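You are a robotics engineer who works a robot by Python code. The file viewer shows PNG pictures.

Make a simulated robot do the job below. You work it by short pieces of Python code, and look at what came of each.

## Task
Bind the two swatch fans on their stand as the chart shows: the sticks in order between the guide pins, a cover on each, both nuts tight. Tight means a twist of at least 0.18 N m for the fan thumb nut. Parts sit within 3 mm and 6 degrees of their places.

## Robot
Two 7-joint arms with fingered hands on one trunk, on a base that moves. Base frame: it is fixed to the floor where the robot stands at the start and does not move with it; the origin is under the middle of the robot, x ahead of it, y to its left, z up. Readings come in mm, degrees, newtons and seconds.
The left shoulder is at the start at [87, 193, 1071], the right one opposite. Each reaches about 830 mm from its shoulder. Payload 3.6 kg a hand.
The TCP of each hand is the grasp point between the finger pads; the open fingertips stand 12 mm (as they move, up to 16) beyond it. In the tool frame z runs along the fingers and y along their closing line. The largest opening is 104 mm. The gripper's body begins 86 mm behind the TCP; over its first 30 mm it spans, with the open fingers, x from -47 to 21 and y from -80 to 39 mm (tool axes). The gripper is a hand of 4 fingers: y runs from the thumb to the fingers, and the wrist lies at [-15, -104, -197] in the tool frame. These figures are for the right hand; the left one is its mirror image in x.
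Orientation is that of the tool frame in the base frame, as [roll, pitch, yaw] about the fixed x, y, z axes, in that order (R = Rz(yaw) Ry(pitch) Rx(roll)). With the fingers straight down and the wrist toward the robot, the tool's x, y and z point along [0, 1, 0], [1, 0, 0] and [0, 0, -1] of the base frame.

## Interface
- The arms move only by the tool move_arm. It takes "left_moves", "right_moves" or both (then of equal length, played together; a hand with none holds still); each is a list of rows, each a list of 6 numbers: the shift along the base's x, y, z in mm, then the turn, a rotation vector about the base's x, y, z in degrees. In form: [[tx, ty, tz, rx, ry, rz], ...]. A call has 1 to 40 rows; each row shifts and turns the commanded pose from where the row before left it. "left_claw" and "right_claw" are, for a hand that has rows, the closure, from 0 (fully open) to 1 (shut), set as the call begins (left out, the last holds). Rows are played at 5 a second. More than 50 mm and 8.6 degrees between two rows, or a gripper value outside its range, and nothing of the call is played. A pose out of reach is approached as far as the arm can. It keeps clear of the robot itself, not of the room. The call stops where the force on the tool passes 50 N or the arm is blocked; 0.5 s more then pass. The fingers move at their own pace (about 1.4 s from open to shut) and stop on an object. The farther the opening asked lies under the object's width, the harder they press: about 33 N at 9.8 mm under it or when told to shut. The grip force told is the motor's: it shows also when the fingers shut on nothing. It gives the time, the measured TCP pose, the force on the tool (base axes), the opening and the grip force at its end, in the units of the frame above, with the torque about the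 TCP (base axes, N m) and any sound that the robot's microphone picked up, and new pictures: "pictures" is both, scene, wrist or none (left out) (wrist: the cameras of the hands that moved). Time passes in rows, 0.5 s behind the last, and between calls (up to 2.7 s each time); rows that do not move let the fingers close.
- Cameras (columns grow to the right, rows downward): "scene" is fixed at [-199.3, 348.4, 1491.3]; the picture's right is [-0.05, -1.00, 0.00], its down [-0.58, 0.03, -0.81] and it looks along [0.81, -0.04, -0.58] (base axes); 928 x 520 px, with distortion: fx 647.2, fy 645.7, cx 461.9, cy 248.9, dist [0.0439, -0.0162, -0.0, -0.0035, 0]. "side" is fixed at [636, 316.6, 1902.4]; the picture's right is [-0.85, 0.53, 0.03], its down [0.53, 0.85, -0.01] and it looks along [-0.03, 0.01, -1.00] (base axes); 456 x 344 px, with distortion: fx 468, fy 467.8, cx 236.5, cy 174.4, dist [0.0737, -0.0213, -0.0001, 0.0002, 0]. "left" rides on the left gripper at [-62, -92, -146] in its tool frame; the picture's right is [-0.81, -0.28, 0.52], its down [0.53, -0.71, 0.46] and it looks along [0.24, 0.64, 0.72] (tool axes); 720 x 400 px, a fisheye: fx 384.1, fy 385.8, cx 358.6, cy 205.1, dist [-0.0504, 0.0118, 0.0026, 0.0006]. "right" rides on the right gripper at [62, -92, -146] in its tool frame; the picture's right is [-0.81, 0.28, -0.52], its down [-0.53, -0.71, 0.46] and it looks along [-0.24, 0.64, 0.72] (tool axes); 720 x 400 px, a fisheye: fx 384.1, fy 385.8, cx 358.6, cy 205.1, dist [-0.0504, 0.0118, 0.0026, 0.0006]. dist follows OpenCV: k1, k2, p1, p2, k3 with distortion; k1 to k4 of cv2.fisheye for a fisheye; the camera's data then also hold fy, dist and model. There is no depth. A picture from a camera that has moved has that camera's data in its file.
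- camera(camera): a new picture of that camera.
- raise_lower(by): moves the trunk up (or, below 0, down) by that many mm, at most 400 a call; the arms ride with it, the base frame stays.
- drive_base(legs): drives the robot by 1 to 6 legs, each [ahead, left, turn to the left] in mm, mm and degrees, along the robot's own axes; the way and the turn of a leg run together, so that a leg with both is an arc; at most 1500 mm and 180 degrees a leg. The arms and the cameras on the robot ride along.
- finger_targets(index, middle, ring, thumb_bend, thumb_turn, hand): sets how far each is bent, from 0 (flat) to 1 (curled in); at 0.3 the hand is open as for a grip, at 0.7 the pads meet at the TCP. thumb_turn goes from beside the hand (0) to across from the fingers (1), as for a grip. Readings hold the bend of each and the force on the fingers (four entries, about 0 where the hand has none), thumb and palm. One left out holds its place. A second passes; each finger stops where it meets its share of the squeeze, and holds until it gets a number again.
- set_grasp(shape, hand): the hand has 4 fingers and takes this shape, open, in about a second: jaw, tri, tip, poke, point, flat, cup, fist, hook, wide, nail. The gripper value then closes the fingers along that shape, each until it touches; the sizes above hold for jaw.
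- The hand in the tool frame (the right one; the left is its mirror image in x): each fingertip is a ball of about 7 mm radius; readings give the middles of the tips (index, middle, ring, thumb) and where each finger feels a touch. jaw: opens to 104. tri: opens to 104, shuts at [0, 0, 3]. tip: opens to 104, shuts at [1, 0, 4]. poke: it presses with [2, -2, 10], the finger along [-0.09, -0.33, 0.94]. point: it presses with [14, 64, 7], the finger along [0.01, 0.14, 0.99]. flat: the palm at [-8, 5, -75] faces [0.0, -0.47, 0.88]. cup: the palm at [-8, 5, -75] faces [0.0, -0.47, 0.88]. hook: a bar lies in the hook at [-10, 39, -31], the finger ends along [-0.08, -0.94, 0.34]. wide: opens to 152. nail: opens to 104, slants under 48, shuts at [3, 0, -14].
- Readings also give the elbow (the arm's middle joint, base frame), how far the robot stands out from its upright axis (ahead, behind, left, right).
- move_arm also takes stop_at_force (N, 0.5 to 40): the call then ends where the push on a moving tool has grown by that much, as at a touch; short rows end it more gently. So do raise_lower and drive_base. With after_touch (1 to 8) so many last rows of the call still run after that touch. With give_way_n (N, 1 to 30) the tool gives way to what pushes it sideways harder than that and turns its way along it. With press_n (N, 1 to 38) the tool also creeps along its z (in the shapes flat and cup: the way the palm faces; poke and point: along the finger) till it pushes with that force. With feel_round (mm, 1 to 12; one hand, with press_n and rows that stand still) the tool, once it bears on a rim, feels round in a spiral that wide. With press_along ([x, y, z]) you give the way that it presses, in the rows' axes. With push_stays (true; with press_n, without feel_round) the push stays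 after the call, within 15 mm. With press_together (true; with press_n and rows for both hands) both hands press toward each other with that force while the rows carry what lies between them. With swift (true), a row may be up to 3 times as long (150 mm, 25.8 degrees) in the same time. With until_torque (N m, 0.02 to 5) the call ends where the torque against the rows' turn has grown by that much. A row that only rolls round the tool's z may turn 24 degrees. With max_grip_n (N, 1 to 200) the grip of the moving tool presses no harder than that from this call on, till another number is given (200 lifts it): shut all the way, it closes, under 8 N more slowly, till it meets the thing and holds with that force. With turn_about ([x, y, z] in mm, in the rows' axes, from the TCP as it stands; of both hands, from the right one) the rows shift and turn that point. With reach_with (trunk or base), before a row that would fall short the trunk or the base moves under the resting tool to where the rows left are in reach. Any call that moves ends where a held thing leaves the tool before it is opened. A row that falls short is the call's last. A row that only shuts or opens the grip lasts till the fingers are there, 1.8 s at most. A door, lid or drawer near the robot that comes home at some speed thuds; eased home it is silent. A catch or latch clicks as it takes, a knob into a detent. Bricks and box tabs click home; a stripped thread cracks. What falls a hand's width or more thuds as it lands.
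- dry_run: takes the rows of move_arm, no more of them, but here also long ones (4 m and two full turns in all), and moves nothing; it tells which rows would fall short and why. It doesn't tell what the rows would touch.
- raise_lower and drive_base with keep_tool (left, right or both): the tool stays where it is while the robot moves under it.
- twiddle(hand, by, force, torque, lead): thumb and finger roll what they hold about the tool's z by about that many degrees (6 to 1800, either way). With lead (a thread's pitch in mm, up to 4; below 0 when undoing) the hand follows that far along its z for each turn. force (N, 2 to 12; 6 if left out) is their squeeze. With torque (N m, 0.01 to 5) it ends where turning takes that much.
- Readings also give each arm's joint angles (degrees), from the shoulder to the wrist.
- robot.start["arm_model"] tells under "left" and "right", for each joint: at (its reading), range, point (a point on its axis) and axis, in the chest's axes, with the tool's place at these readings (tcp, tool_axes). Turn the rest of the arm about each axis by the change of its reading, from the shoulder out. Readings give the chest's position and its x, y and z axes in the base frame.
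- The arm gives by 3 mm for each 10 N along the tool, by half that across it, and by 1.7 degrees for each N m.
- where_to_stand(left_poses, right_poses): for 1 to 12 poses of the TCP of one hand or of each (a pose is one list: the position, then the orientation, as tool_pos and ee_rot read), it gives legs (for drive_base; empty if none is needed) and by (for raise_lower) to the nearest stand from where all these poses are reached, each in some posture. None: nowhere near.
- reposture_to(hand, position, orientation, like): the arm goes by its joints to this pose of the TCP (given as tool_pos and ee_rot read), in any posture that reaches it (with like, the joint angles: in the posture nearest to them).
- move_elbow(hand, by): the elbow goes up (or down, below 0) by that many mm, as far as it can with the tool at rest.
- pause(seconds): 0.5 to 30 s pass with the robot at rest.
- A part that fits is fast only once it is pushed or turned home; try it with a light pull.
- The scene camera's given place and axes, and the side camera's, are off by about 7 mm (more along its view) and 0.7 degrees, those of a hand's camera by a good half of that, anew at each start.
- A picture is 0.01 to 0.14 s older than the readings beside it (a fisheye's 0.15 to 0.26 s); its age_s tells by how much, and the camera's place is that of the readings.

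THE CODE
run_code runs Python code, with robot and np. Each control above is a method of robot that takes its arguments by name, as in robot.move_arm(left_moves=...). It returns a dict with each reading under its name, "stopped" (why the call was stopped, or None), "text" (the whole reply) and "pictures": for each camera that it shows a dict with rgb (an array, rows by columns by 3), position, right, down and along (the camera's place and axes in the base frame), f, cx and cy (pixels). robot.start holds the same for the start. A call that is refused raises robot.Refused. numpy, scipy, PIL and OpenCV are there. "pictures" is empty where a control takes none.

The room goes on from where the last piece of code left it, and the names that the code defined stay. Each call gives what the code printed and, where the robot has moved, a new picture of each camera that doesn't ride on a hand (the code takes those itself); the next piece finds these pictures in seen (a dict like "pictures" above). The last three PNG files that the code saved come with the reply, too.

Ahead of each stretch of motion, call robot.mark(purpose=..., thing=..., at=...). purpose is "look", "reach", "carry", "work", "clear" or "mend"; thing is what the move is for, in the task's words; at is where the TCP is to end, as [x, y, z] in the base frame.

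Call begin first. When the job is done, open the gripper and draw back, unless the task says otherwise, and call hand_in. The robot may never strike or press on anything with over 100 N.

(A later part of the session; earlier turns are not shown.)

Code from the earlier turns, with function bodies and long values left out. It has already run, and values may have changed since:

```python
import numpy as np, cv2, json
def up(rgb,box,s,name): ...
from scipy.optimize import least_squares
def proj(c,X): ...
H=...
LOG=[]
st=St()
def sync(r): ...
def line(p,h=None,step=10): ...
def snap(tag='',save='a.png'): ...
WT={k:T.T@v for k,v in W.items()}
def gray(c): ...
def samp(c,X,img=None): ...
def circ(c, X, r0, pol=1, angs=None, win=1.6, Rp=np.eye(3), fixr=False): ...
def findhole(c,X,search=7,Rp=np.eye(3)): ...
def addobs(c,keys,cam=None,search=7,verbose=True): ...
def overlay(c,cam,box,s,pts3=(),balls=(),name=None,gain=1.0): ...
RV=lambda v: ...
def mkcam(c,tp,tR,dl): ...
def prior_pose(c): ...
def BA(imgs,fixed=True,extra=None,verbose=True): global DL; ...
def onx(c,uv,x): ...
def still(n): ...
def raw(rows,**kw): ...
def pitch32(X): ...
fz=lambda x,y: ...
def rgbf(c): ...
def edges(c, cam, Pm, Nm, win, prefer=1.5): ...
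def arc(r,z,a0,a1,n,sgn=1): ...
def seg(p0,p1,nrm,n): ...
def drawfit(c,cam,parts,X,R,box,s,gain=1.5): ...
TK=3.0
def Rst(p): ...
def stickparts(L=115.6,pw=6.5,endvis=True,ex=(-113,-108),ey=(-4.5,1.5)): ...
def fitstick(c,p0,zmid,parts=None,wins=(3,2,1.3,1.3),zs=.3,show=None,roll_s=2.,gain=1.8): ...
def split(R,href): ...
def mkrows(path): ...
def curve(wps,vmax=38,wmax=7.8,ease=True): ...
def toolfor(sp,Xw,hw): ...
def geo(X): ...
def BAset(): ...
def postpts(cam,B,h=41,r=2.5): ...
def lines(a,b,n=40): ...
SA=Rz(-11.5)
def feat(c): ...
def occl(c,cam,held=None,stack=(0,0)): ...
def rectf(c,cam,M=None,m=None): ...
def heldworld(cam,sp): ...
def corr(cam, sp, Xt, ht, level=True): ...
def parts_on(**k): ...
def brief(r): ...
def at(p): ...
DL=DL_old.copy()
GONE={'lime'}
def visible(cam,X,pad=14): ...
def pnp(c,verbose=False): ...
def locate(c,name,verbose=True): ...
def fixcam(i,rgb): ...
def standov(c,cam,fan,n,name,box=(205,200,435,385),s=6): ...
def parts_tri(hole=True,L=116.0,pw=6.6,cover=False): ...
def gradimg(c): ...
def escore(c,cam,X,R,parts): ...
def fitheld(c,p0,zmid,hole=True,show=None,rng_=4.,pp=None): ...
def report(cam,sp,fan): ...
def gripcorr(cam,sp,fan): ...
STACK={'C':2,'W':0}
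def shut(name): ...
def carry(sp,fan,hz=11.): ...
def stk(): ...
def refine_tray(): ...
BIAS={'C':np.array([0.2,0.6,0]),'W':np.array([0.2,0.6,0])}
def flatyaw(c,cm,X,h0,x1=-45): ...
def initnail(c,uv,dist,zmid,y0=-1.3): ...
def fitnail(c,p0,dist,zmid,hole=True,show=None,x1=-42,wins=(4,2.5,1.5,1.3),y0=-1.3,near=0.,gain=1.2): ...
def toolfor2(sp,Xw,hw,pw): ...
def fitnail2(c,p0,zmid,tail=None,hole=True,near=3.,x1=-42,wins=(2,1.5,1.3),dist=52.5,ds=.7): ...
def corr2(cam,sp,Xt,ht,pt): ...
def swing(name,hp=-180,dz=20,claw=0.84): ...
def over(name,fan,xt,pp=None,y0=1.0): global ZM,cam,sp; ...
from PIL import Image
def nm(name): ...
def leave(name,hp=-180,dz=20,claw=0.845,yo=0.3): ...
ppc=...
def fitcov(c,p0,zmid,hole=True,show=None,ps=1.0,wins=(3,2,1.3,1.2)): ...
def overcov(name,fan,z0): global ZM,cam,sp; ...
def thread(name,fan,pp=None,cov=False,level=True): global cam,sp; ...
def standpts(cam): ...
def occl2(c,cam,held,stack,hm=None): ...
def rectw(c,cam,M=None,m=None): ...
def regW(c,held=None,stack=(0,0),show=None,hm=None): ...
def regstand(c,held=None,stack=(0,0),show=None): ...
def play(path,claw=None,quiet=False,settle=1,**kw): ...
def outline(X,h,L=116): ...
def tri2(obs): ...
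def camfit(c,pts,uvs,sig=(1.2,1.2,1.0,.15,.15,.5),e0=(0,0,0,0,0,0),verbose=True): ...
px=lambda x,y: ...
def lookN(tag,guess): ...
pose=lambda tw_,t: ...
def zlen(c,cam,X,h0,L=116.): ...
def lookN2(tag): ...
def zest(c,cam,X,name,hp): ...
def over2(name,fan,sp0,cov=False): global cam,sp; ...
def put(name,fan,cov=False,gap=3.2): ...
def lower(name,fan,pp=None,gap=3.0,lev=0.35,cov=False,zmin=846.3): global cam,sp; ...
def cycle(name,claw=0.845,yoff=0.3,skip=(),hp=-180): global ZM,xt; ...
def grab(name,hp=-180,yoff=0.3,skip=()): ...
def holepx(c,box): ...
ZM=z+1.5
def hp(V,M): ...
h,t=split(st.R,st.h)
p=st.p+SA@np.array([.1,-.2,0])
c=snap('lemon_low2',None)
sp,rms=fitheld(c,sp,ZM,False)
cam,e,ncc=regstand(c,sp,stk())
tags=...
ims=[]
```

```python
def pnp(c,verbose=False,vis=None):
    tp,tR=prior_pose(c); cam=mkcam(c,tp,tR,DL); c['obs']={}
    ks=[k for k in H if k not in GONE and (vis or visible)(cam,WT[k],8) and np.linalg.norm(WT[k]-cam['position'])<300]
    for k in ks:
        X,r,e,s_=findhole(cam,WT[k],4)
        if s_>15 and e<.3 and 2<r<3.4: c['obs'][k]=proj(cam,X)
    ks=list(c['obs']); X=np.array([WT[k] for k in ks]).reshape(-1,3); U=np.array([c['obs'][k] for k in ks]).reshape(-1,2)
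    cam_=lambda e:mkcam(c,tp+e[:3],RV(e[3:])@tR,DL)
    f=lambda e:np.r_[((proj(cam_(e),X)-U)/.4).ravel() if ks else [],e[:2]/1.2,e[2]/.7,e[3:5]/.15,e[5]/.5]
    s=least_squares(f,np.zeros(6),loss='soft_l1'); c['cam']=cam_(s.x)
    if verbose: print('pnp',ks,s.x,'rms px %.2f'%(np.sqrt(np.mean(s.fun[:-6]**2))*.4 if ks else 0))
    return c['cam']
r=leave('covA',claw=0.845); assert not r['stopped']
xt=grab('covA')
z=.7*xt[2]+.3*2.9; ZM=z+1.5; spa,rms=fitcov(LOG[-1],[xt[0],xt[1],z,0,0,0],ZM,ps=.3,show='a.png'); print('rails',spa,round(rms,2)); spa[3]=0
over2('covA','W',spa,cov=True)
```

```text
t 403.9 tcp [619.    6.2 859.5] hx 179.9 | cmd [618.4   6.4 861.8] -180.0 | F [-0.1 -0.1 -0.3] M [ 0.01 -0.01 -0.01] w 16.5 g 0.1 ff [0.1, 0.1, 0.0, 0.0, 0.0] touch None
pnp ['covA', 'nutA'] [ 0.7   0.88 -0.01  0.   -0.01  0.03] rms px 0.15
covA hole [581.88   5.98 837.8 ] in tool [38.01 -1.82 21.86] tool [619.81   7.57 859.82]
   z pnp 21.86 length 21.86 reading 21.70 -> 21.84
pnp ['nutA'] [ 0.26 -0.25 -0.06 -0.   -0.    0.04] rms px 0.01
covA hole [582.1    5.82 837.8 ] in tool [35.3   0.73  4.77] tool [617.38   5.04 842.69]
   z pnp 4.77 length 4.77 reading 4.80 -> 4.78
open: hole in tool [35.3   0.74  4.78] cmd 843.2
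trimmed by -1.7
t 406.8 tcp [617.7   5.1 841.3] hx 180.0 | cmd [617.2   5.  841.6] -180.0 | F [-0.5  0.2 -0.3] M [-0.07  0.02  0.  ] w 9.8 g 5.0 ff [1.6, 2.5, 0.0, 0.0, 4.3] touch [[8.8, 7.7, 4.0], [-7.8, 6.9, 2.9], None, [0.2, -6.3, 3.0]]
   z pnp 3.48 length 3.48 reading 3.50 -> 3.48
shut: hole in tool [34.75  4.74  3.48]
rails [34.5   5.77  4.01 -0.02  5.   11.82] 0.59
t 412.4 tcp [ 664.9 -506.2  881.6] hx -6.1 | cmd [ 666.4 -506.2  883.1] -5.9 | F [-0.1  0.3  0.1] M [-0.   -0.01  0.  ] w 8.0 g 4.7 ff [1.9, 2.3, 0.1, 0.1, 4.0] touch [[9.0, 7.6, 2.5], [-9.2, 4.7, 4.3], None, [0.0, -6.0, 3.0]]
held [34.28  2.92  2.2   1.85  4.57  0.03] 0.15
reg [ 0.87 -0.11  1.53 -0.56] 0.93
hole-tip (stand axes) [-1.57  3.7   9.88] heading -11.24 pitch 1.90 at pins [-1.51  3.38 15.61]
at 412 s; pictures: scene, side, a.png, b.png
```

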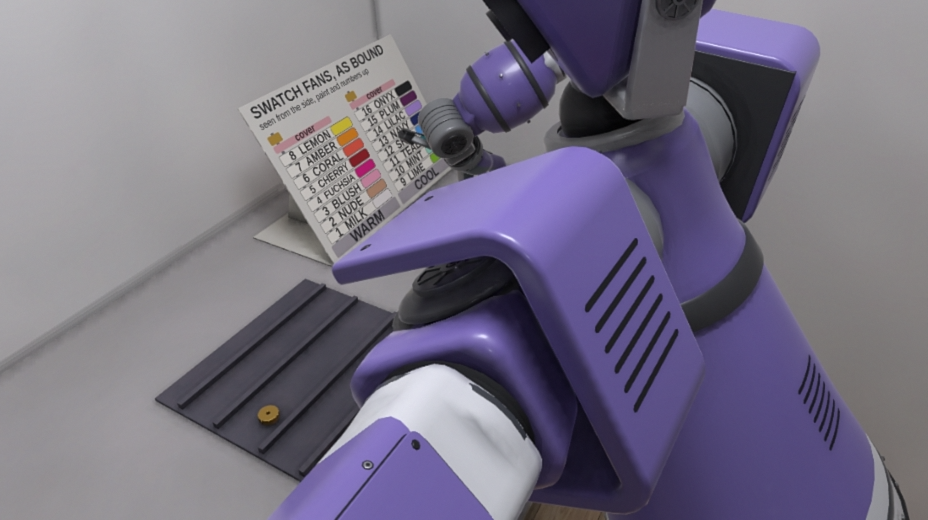

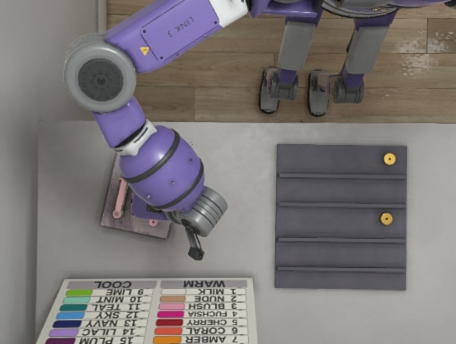

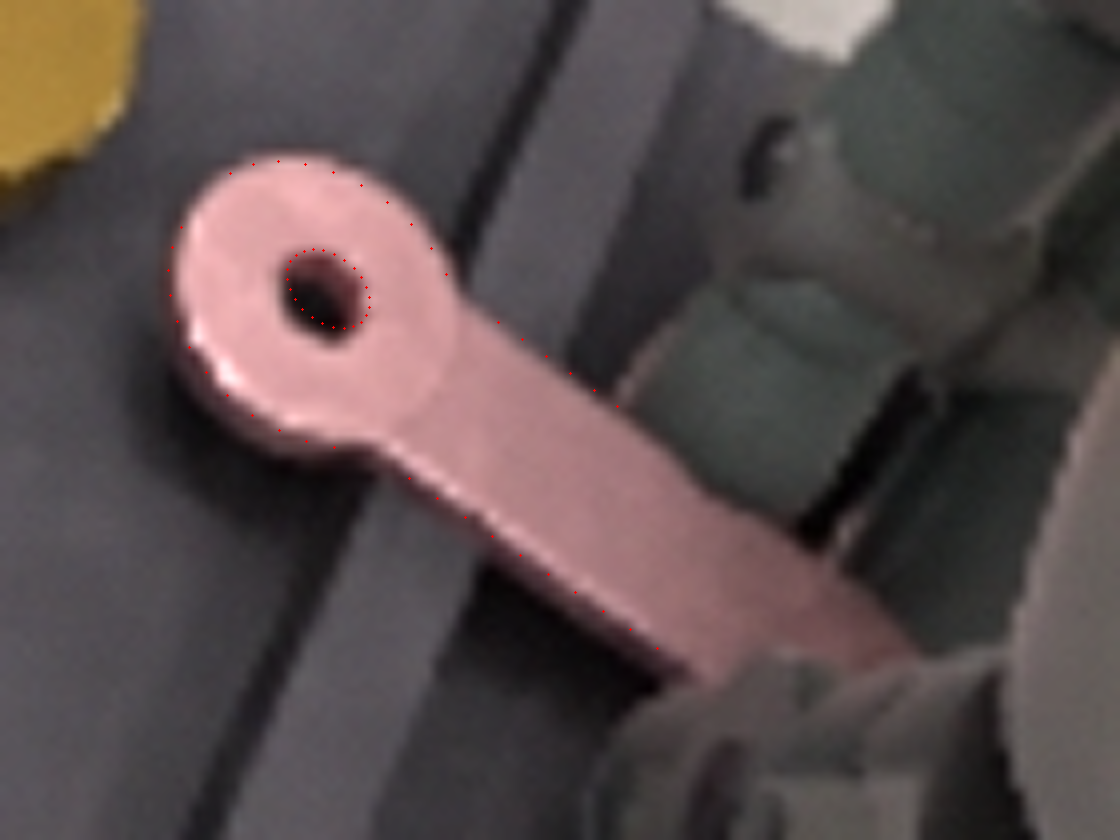

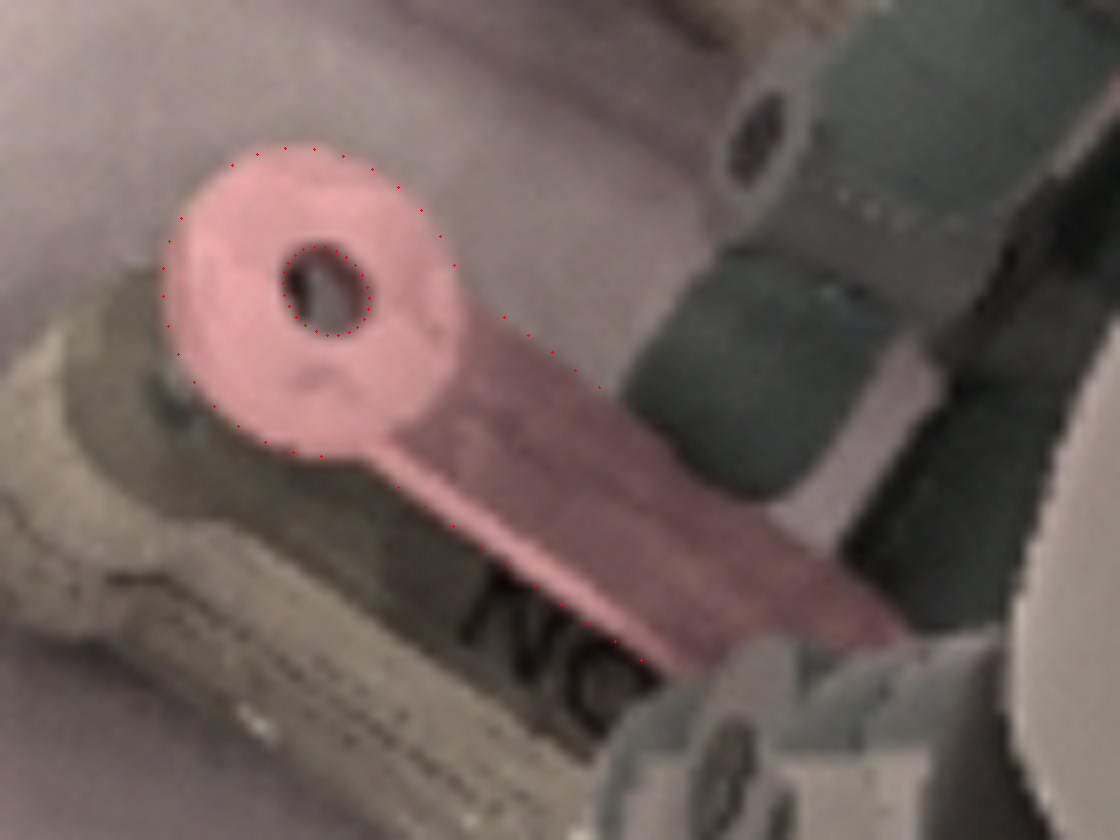

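```python
import inspect
robot.mark(purpose='carry',thing='cover of the warm fan',at=at(st.p-[0,0,22]))
d=thread('covA','W',cov=True,level=False)
print(st.p,st.h,sp)
```

```text
step [  1.23  -3.8  -11.68] -0.36
t 413.7 tcp [ 666.5 -510.3  870.9] hx -6.7 | cmd [ 667.6 -510.1  871.4] -6.3 | F [0.5 0.2 0.5] M [-0.01 -0.04  0.01] w 7.6 g 5.0 ff [2.1, 1.9, 0.0, 0.0, 4.6] touch [[10.0, 6.5, 2.1], [-9.7, 5.4, 4.4], None, [-0.7, -6.3, 2.9]]
change in hand [-1.26  1.74 -1.14  1.94  3.02 -1.01] 0.15
reg [ 1.47 -0.14  0.63 -0.7 ] 0.91
hole-tip (stand axes) [ 0.09 -2.23 -0.39] heading -14.91 pitch 3.93 at pins [0.41 2.31 2.66]
[ 667.61 -510.1   871.41] -6.259003018114339 [33.02  4.66  1.06  3.8   7.58 -0.98]
at 414 s; pictures: scene, side, a.png
```

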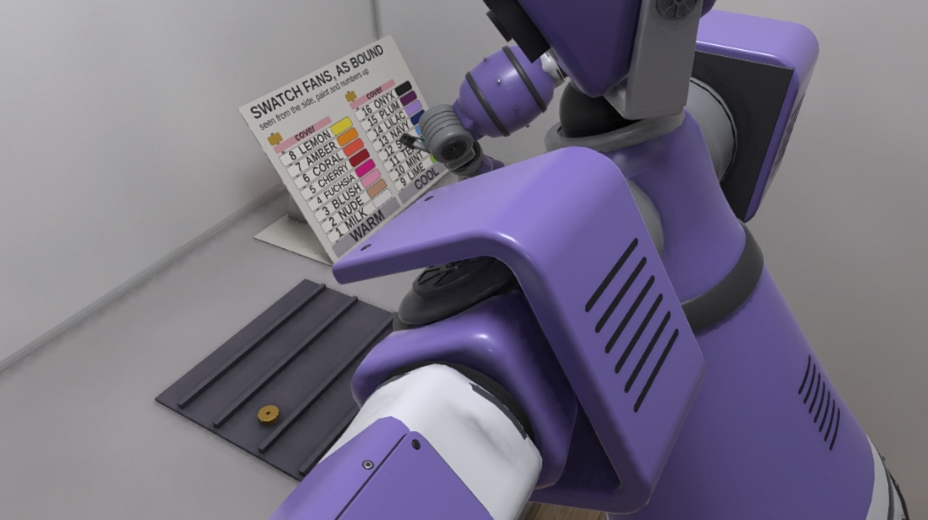

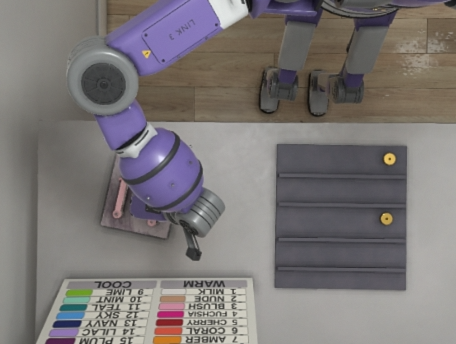

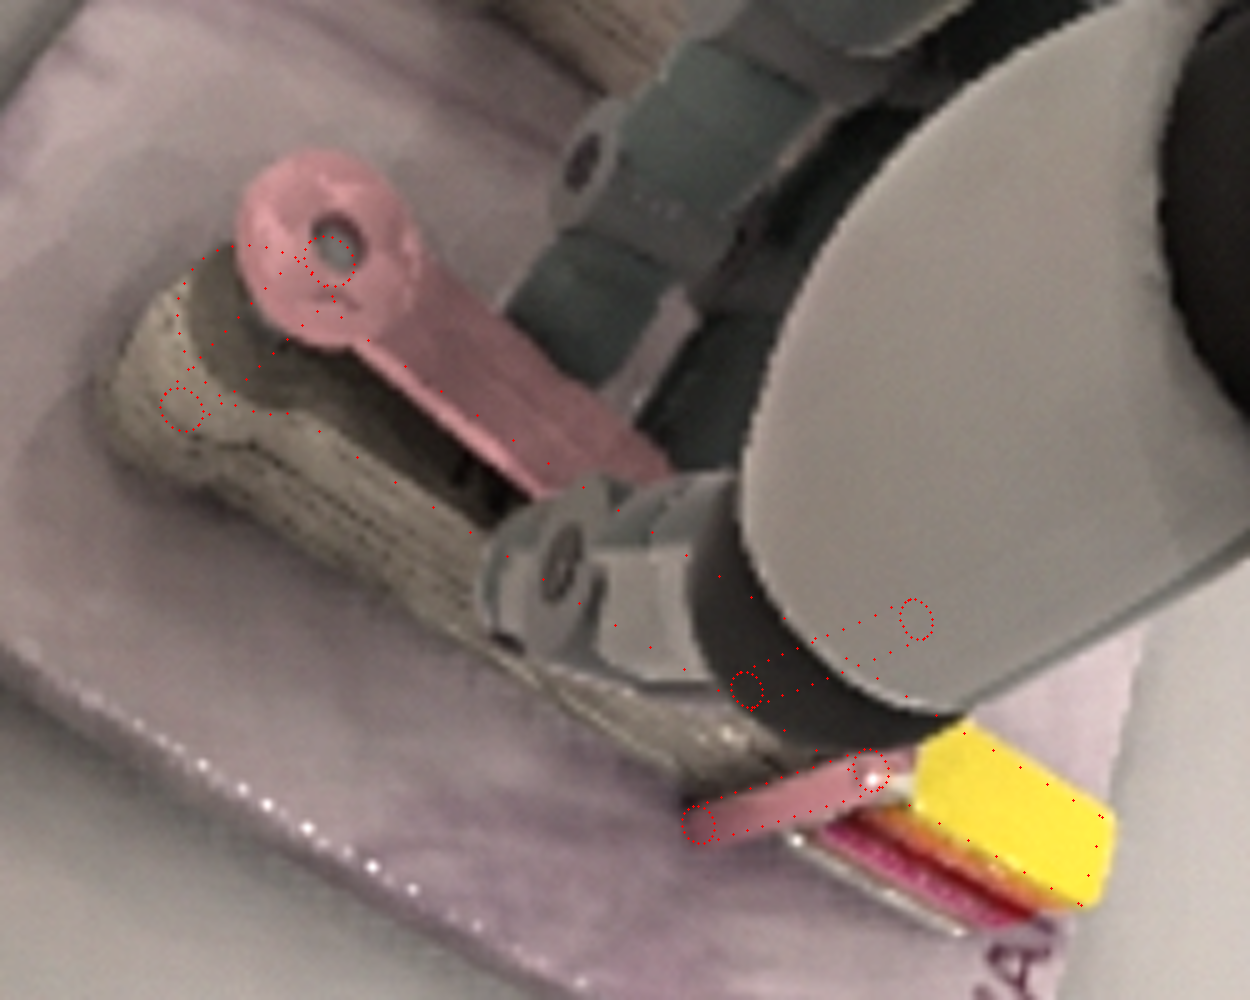

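```python
c=snap('covA_in2',None)
overlay(c,cam,(270,200,350,280),12,name='a.png',gain=1.3)
sp2,rms=fitcov(c,sp,ZM,False,ps=2); print(sp2,rms)
cam2,e,ncc=regstand(c,sp2,stk()); print(e,ncc); report(cam2,sp2,'W')
up(c['rgb'],(0,0,720,400),2,'b.png')
```

```text
[33.14  4.37  0.52  4.77  7.1  -0.73] 0.15845355140763415
[ 1.49 -0.13  0.64 -0.7 ] 0.9079213872584299
hole-tip (stand axes) [ 0.21 -1.92  0.16] heading -14.44 pitch 4.85 at pins [0.59 1.99 1.98]
at 414 s; pictures: a.png, b.png
```

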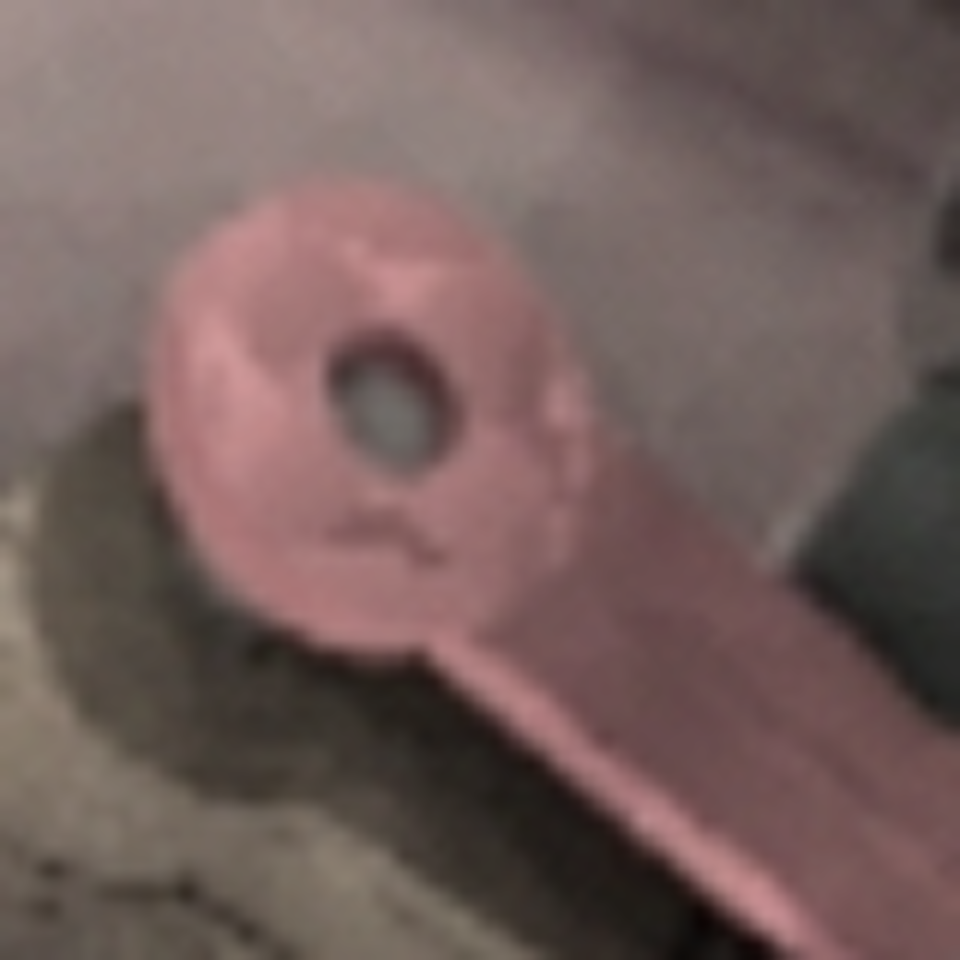

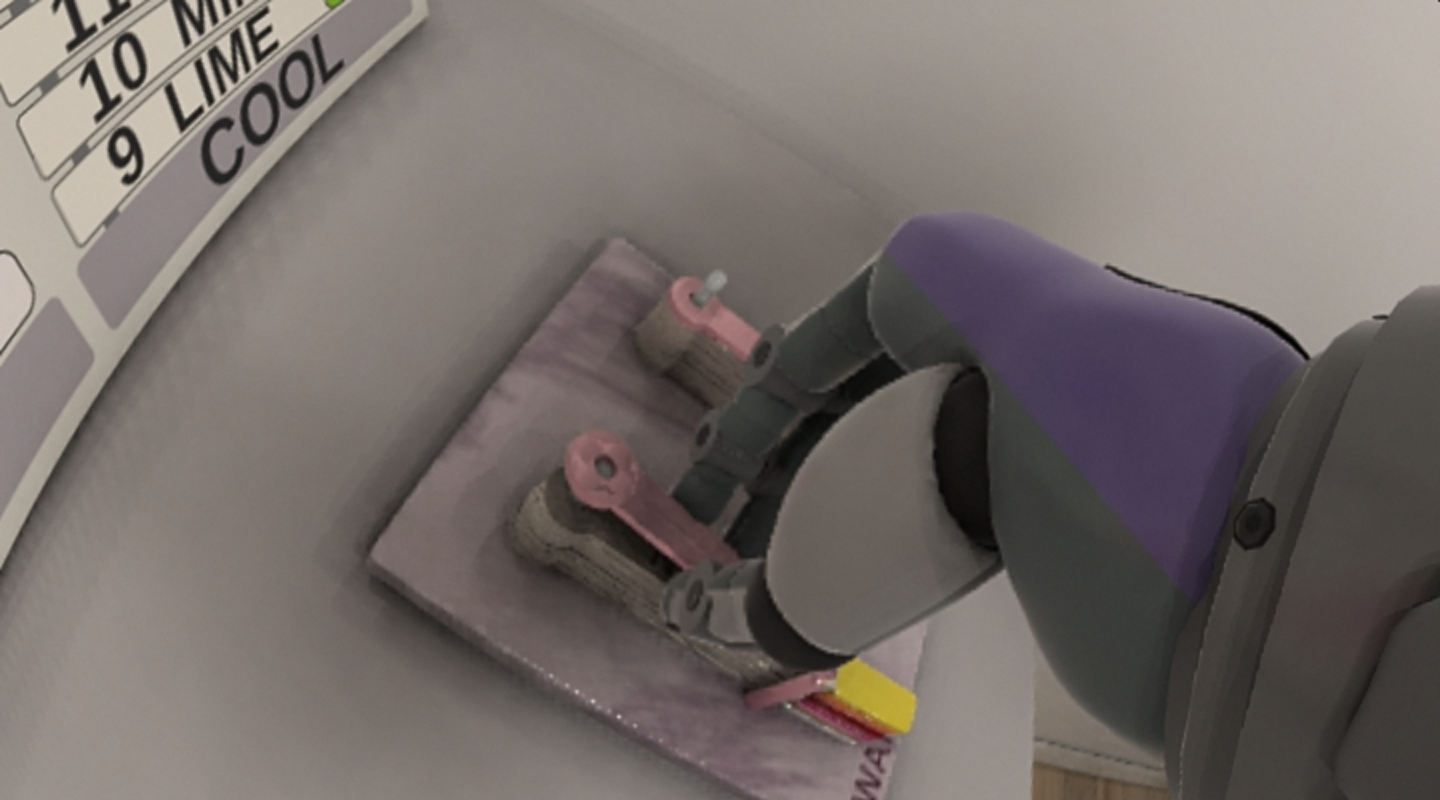

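```python
t=np.linspace(0,2*np.pi,30); cir=lambda X,r:X+r*np.c_[np.cos(t),np.sin(t),0*t]
overlay(c,cam2,(240,120,400,290),7,pts3=[cir(WT['postCt']-[0,0,11.9],9.05),cir(WT['postWt']-[0,0,15.2],9.05)],balls=[(WT['postCt']-[0,0,2.5],2.5),(WT['postWt']-[0,0,2.5],2.5)],name='a.png',gain=1.3)
c0=[q for q in LOG if 'covA' in q['tag']]
print([q['tag'] for q in c0])
print(BIAS, WT['postWt'],WT['postCt'])
cB=[q for q in LOG if 'covB' in q['tag']]
print([q['tag'] for q in cB])
```

```text
['covA_pre', 'covA_down', 'covA_shut', 'covA_over', 'covA_in', 'covA_in2']
{'C': array([0.2, 0.3, 0. ]), 'W': array([0.4, 0.2, 0. ])} [ 700.89 -516.2   870.88] [ 684.81 -595.5   870.9 ]
['covB_pre', 'covB_pre', 'covB_down', 'covB_shut', 'covB_over', 'covB_in', 'covB_low']
at 414 s; pictures: a.png
```

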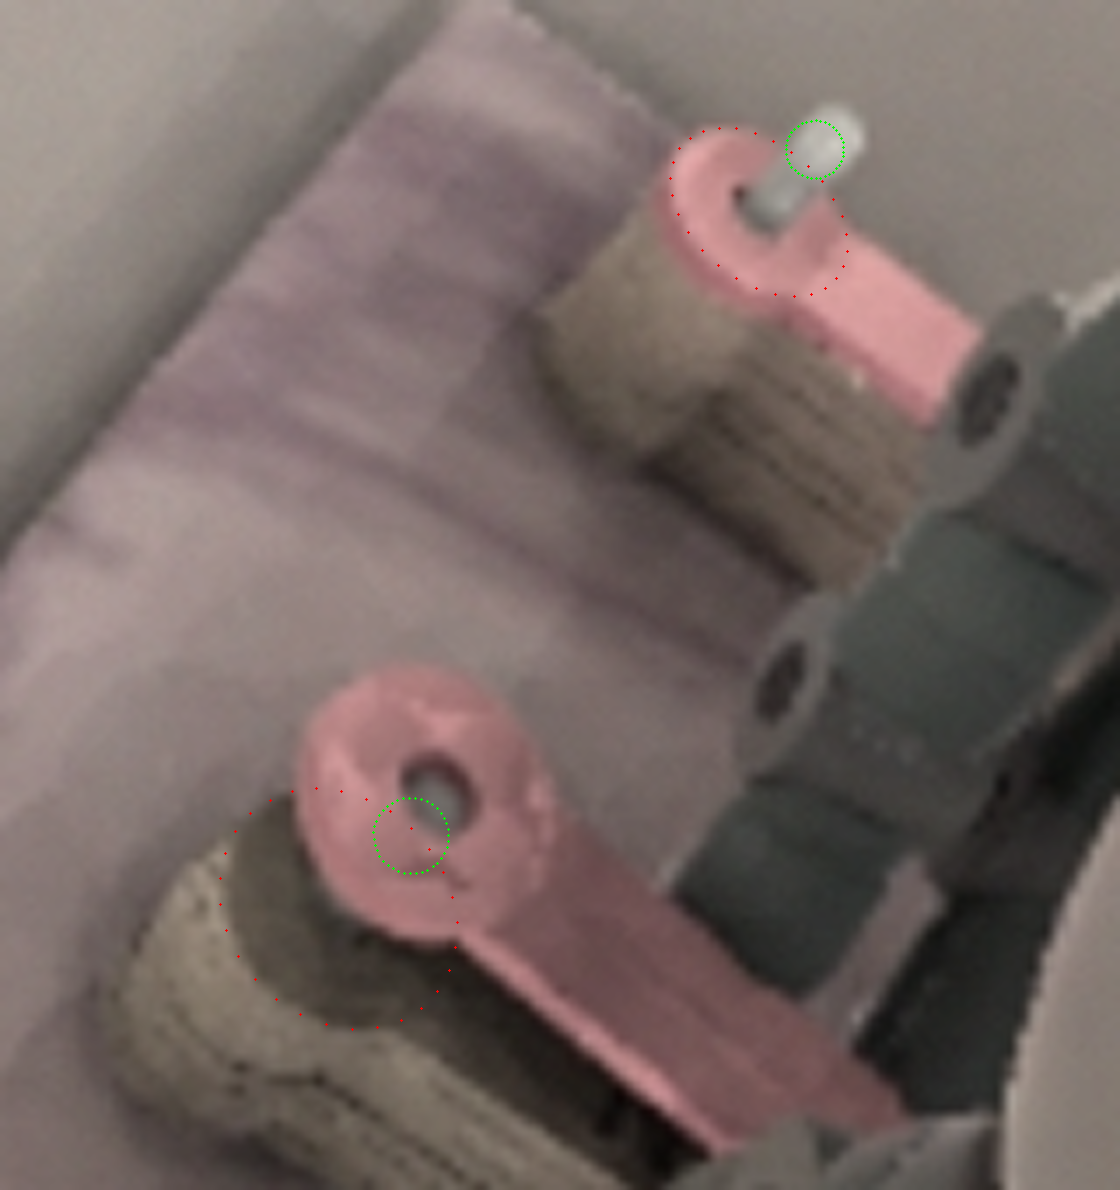

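```python
for q in c0[2:]+cB[3:]:
    print(q['tag'],q['tips'].round(2).tolist(),q['tp'].round(1))
ims=[]
for q in [c0[3],c0[5],cB[4],cB[5],cB[6]]:
    ims.append(overlay(q,cam,(270,190,370,290),4,gain=1.3))
Image.fromarray(np.hstack(ims)).save('a.png')
for ps in (2,20):
  for p0 in ([34.28,2.92,2.2,1.85,4.57,0.03],[33.5,3.06,-1.5,8,4.6,0]):
    print(fitcov(c,np.array([33.14,4.37,0.52,4.77,7.1,0]) if p0[3]<5 else np.array(p0),ZM,False,ps=ps))
```

```text
covA_shut [[8.1, 13.0, 4.1], [-8.8, 10.6, 3.4], [-25.4, -7.0, -61.5], [0.2, -12.1, 2.7]] [617.7   5.1 841.3]
covA_over [[8.6, 11.3, 3.8], [-8.8, 10.6, 3.4], [-26.0, -4.8, -64.2], [0.2, -12.1, 2.7]] [ 664.9 -506.2  881.6]
covA_in [[8.7, 11.2, 3.2], [-8.8, 10.6, 3.4], [-26.0, -4.8, -64.2], [0.2, -12.1, 2.7]] [ 666.5 -510.3  870.9]
covA_in2 [[8.7, 11.2, 3.2], [-8.8, 10.6, 3.4], [-26.0, -4.8, -64.2], [0.2, -12.1, 2.7]] [ 666.5 -510.3  870.9]
covB_shut [[8.4, 10.8, 4.6], [-8.7, 11.6, 4.3], [-24.3, -7.1, -60.9], [0.5, -12.1, 2.5]] [ 763.5 -220.1  841.5]
covB_over [[8.4, 10.8, 4.6], [-8.7, 11.6, 4.3], [-24.6, -5.5, -65.1], [0.9, -12.7, 4.1]] [ 649.9 -587.1  883.9]
covB_in [[8.4, 10.8, 4.6], [-8.7, 11.6, 4.3], [-24.6, -5.5, -65.1], [0.9, -12.7, 4.1]] [ 647.7 -587.7  872.8]
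covB_low [[8.4, 10.8, 4.6], [-8.7, 11.6, 4.3], [-24.6, -5.5, -65.1], [-0.8, -11.3, 3.4]] [ 650.4 -586.6  862.1]
(array([33.2 ,  4.07,  0.05,  5.59,  6.58, -0.73]), np.float64(0.15101906265369958))
(array([33.5 ,  3.15, -1.46,  8.21,  4.94, -0.4 ]), np.float64(0.13884927098709043))
(array([33.54,  3.  , -1.71,  8.64,  4.65, -0.35]), np.float64(0.12359044184382645))
(array([33.6 ,  2.85, -1.96,  9.05,  4.39, -0.34]), np.float64(0.11921864067160902))
at 414 s; pictures: a.png
```

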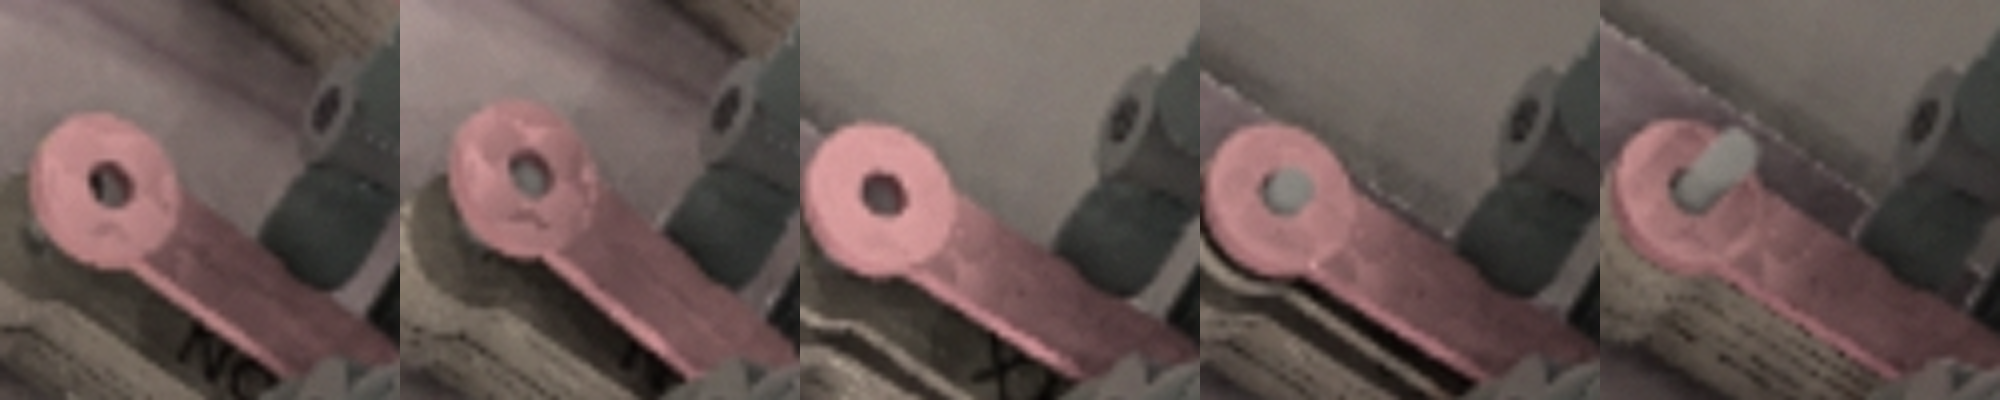

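```python
sp=np.array([33.57,2.92,-1.85,8.85,4.5,-0.35]); cam=cam2
report(cam,sp,'W')
X,hw,pw=heldworld(cam,sp); Rw=cam['tR']@Rst(sp)
print('hole bottom - ball centre',SA.T@(X+Rw@[0,0,TK]-WT['postWt']), TK, Rw[:,2])
print([ (p[0].min(0),p[0].max(0)) for p in ppc])
for L in (76,90,100,110): print(L,(X+Rw@[-L,0,TK]))
print(SA, st.p, st.h, split(st.R,st.h))
```

```text
hole-tip (stand axes) [ 0.53 -0.43  2.52] heading -11.84 pitch 8.86 at pins [ 1.45  0.05 -0.93]
hole bottom - ball centre [ 0.99 -0.43 -0.44] 3.0 [ 0.15 -0.03 -0.99]
[(array([-2.75, -2.75,  0.  ]), array([2.75, 2.75, 0.  ])), (array([-5.82,  3.1 ,  0.  ]), array([8.5 , 9.03, 0.  ])), (array([-5.19, -9.05,  3.  ]), array([9.05, 0.  , 3.  ])), (array([-19.  ,   6.05,   0.  ]), array([-10.  ,   6.05,   0.  ])), (array([-28.  ,  -6.05,   3.  ]), array([-10.  ,  -6.05,   3.  ]))]
76 [ 628.28 -501.42  858.73]
90 [ 614.74 -498.58  856.57]
100 [ 605.07 -496.56  855.03]
110 [ 595.4  -494.53  853.49]
[[ 0.98  0.2   0.  ]
 [-0.2   0.98 -0.  ]
 [-0.    0.    1.  ]] [ 667.61 -510.1   871.41] -6.259003018114339 (np.float64(-6.259003018114339), array([0., 0., 0.]))
at 414 s; pictures: none, as the robot has not moved
```

```python
X,hw,pw=heldworld(cam,sp); ax=np.array([-np.sin(np.radians(hw)),np.cos(np.radians(hw)),0])
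def pose_for(dx,dy,dz,ang):
    Q=RV(ax*ang); Xb=X+Rw@[0,0,1.5]; Xn=Xb+SA@np.array([dx,dy,0])+[0,0,dz]
    tpn=Xn+Q@(cam['tp']-Xb); h,t=split(Q@st.R,st.h); return (st.p+tpn-cam['tp'],h,t)
path=[pose_for(-.7,.3,0,2.5),pose_for(-.7,.3,-1.5,5),pose_for(-.6,.3,-4,6.5),pose_for(-.6,.3,-6,6.5)]
for q in path: print(q)
r=play(path)
c=snap('covA_in3',None); sp0=sp
sp,rms=fitcov(c,sp,ZM,False,ps=10); print('change in hand',sp-sp0,round(rms,2))
cam,e,ncc=regstand(c,sp,stk()); print('reg',e,round(ncc,2)); report(cam,sp,'W')
standov(c,cam,'W',8,'a.png',box=(235,185,485,385),s=5)
```

```text
(array([ 667.  , -509.67,  872.89]), np.float64(-6.259003018114339), array([ 0.24, -2.49,  0.  ]))
(array([ 667.08, -509.69,  872.87]), np.float64(-6.25900301811434), array([ 0.49, -4.98,  0.  ]))
(array([ 667.25, -509.72,  871.25]), np.float64(-6.259003018114339), array([ 0.63, -6.47,  0.  ]))
(array([ 667.25, -509.72,  869.25]), np.float64(-6.259003018114339), array([ 0.63, -6.47,  0.  ]))
t 414.9 tcp [ 667.4 -509.8  869.3] hx -6.7 | cmd [ 667.3 -509.7  869.3] -6.3 | F [-0.5 -0.5 -0.2] M [0.   0.   0.01] w 7.5 g 4.6 ff [1.9, 2.3, 0.0, 0.0, 4.2] touch [[8.6, 5.5, 2.6], [-8.7, 5.4, 3.4], None, [0.0, -5.9, 3.8]]
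change in hand [ 0.68 -0.71  1.49 -2.66 -1.05  0.34] 0.11
reg [ 0.4  -0.    0.47 -0.61] 0.91
hole-tip (stand axes) [ 0.33  1.1  -4.64] heading -10.79 pitch -0.43 at pins [0.34 0.2  4.18]
at 415 s; pictures: scene, side, a.png
```

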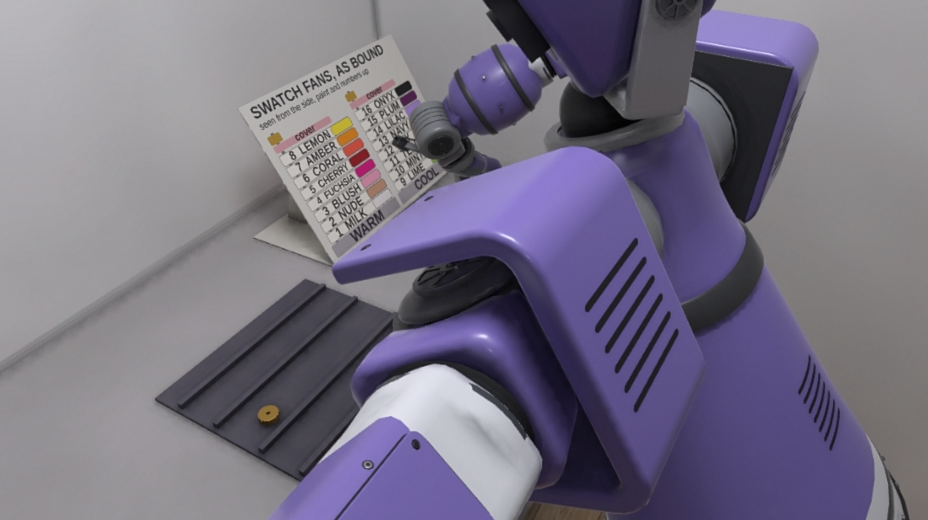

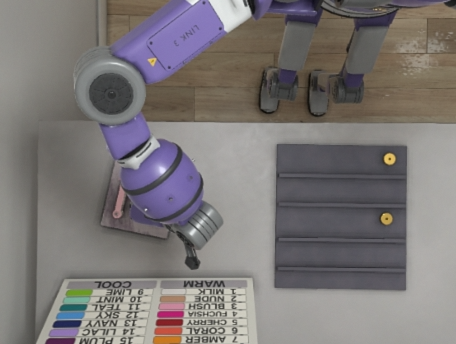

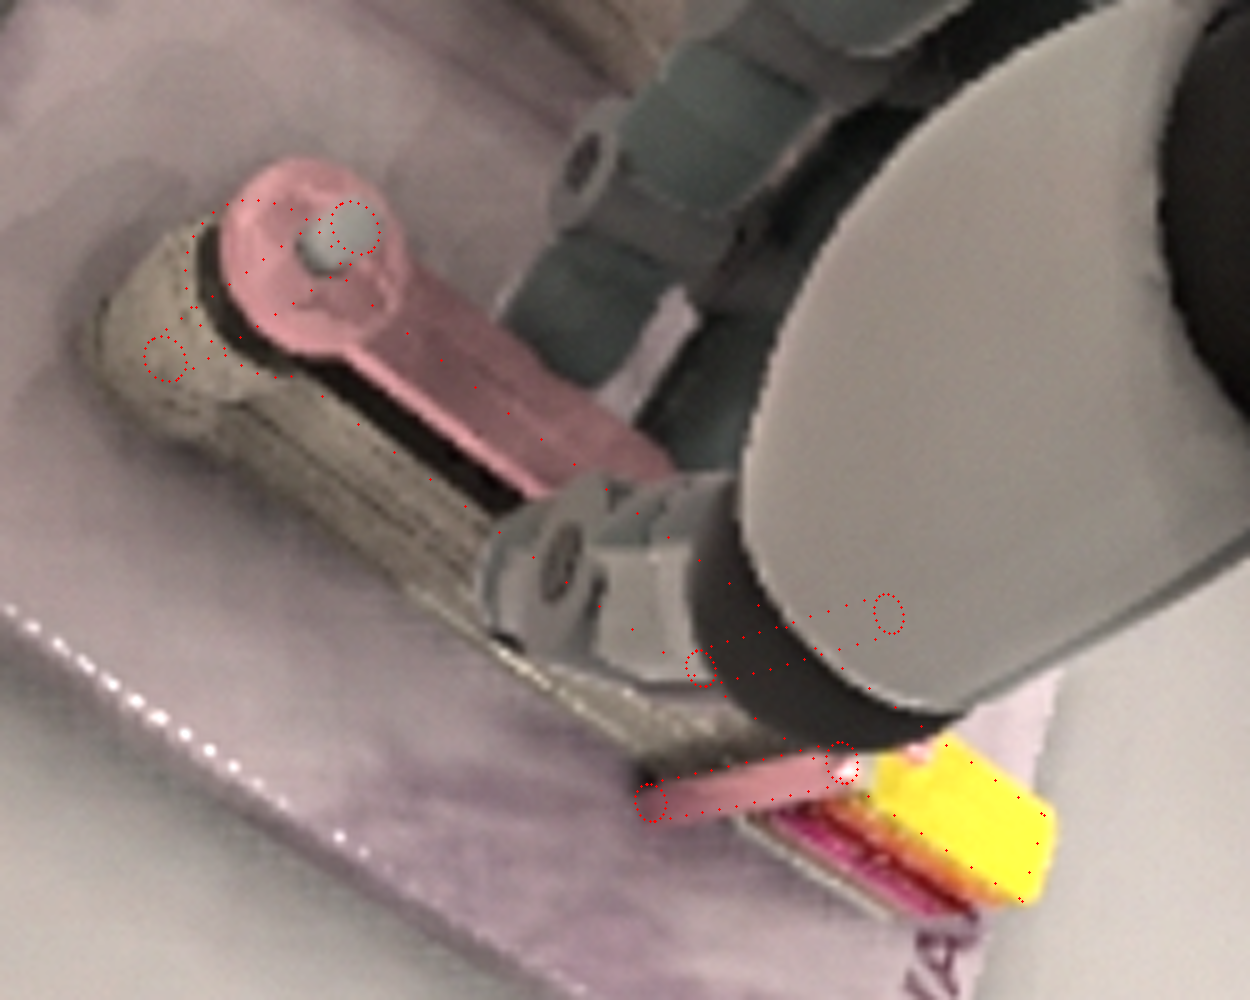

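```python
for i,q in enumerate(LOG):
    if q['tips'][0][2]<-3 or q['tips'][3][2]<-3: print(i,q['tag'],q['tips'][[0,3]].round(1).tolist(),q['tp'].round(1))
idx=[i for i,q in enumerate(LOG) if (q['tips'][0][2]<-3 or q['tips'][3][2]<-3)]
t=np.linspace(0,2*np.pi,40)
def nutpts(X,R=np.eye(3),Rn=12.9):
    # X: centre of the top face, R: axes with z pointing from top to bottom
    ring=lambda r,z:X+(np.c_[r*np.cos(t),r*np.sin(t),0*t+z])@R.T
    return [ring(Rn,0),ring(Rn,12),ring(2.75,0)]
ims=[]
for i in (idx[0],146):
    q=LOG[i]; ct=mkcam(q,np.zeros(3),np.eye(3),DL)
    ims.append(overlay(q,ct,(270,170,470,370),4,pts3=nutpts(np.array([3,-1.5,-19.5])),gain=1.4))
Image.fromarray(np.hstack(ims)).save('a.png')
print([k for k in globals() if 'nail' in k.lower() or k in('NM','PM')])
```

```text
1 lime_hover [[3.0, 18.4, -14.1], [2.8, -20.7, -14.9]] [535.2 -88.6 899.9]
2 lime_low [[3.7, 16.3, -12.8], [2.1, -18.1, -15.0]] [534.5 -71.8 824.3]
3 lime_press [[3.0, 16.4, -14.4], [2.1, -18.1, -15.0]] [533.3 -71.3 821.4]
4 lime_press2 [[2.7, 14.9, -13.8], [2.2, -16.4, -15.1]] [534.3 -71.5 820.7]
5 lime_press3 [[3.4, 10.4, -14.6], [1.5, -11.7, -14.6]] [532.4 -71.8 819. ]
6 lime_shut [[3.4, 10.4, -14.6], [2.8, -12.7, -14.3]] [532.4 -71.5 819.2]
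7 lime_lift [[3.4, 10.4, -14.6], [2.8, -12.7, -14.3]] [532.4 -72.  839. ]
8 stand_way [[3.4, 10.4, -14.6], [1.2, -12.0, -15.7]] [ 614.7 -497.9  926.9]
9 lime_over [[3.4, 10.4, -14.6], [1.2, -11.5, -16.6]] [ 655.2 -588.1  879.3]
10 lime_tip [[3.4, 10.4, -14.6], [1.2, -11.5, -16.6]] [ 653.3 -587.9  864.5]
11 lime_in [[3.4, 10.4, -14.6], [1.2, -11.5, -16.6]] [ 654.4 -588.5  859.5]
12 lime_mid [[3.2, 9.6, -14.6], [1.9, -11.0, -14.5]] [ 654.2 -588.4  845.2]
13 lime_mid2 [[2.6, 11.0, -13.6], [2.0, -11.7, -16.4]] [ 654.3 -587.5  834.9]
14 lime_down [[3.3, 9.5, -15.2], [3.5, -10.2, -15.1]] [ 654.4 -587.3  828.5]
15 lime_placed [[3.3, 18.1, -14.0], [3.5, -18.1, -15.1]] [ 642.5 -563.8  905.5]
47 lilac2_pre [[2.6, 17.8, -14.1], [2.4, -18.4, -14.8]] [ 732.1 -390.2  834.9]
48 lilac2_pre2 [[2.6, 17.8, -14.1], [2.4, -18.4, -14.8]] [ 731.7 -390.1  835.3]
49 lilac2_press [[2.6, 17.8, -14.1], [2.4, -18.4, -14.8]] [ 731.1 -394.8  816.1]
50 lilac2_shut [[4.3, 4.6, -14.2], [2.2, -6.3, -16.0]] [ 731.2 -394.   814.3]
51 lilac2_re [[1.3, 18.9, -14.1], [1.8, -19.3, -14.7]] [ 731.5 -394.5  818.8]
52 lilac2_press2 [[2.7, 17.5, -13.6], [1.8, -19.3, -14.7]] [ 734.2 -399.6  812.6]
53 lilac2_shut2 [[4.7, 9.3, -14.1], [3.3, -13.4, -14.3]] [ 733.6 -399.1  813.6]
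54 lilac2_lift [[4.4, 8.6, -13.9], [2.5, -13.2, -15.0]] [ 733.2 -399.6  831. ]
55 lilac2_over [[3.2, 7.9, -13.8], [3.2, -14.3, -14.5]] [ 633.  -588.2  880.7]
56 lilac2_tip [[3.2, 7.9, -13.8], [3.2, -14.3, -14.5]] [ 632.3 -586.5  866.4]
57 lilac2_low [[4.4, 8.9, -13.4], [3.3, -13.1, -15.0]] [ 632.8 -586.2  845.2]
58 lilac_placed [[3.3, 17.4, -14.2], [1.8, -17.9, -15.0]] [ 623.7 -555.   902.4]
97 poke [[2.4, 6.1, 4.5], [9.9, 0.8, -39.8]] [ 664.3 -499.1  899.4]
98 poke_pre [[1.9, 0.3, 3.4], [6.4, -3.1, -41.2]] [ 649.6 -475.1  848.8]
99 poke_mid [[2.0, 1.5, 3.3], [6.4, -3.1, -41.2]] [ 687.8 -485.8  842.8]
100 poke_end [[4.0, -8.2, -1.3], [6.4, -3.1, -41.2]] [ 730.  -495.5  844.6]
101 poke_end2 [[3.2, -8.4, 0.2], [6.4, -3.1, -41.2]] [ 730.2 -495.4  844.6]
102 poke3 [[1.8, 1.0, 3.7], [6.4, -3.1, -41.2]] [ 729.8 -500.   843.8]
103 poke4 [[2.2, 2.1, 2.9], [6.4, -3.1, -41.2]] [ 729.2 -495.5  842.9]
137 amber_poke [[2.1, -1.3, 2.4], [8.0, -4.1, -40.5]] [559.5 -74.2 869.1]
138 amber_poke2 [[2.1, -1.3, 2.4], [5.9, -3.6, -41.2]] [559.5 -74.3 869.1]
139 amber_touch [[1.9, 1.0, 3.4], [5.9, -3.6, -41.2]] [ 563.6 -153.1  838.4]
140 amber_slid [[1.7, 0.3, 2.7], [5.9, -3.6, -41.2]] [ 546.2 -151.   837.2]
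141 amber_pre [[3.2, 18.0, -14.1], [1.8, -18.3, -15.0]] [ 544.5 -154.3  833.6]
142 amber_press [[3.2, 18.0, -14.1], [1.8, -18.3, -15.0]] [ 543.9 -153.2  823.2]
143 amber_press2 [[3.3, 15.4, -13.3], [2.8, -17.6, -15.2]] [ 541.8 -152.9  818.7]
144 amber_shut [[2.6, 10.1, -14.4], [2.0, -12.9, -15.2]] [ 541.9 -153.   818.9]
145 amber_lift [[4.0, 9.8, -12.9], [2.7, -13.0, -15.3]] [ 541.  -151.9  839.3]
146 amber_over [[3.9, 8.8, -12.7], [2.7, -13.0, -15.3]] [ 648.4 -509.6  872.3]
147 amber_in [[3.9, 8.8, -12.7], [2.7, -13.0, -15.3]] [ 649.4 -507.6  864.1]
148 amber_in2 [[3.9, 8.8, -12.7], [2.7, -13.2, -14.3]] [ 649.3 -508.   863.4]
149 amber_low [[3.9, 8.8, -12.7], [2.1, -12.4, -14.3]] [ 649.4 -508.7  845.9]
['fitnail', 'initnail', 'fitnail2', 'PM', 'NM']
at 415 s; pictures: a.png
```

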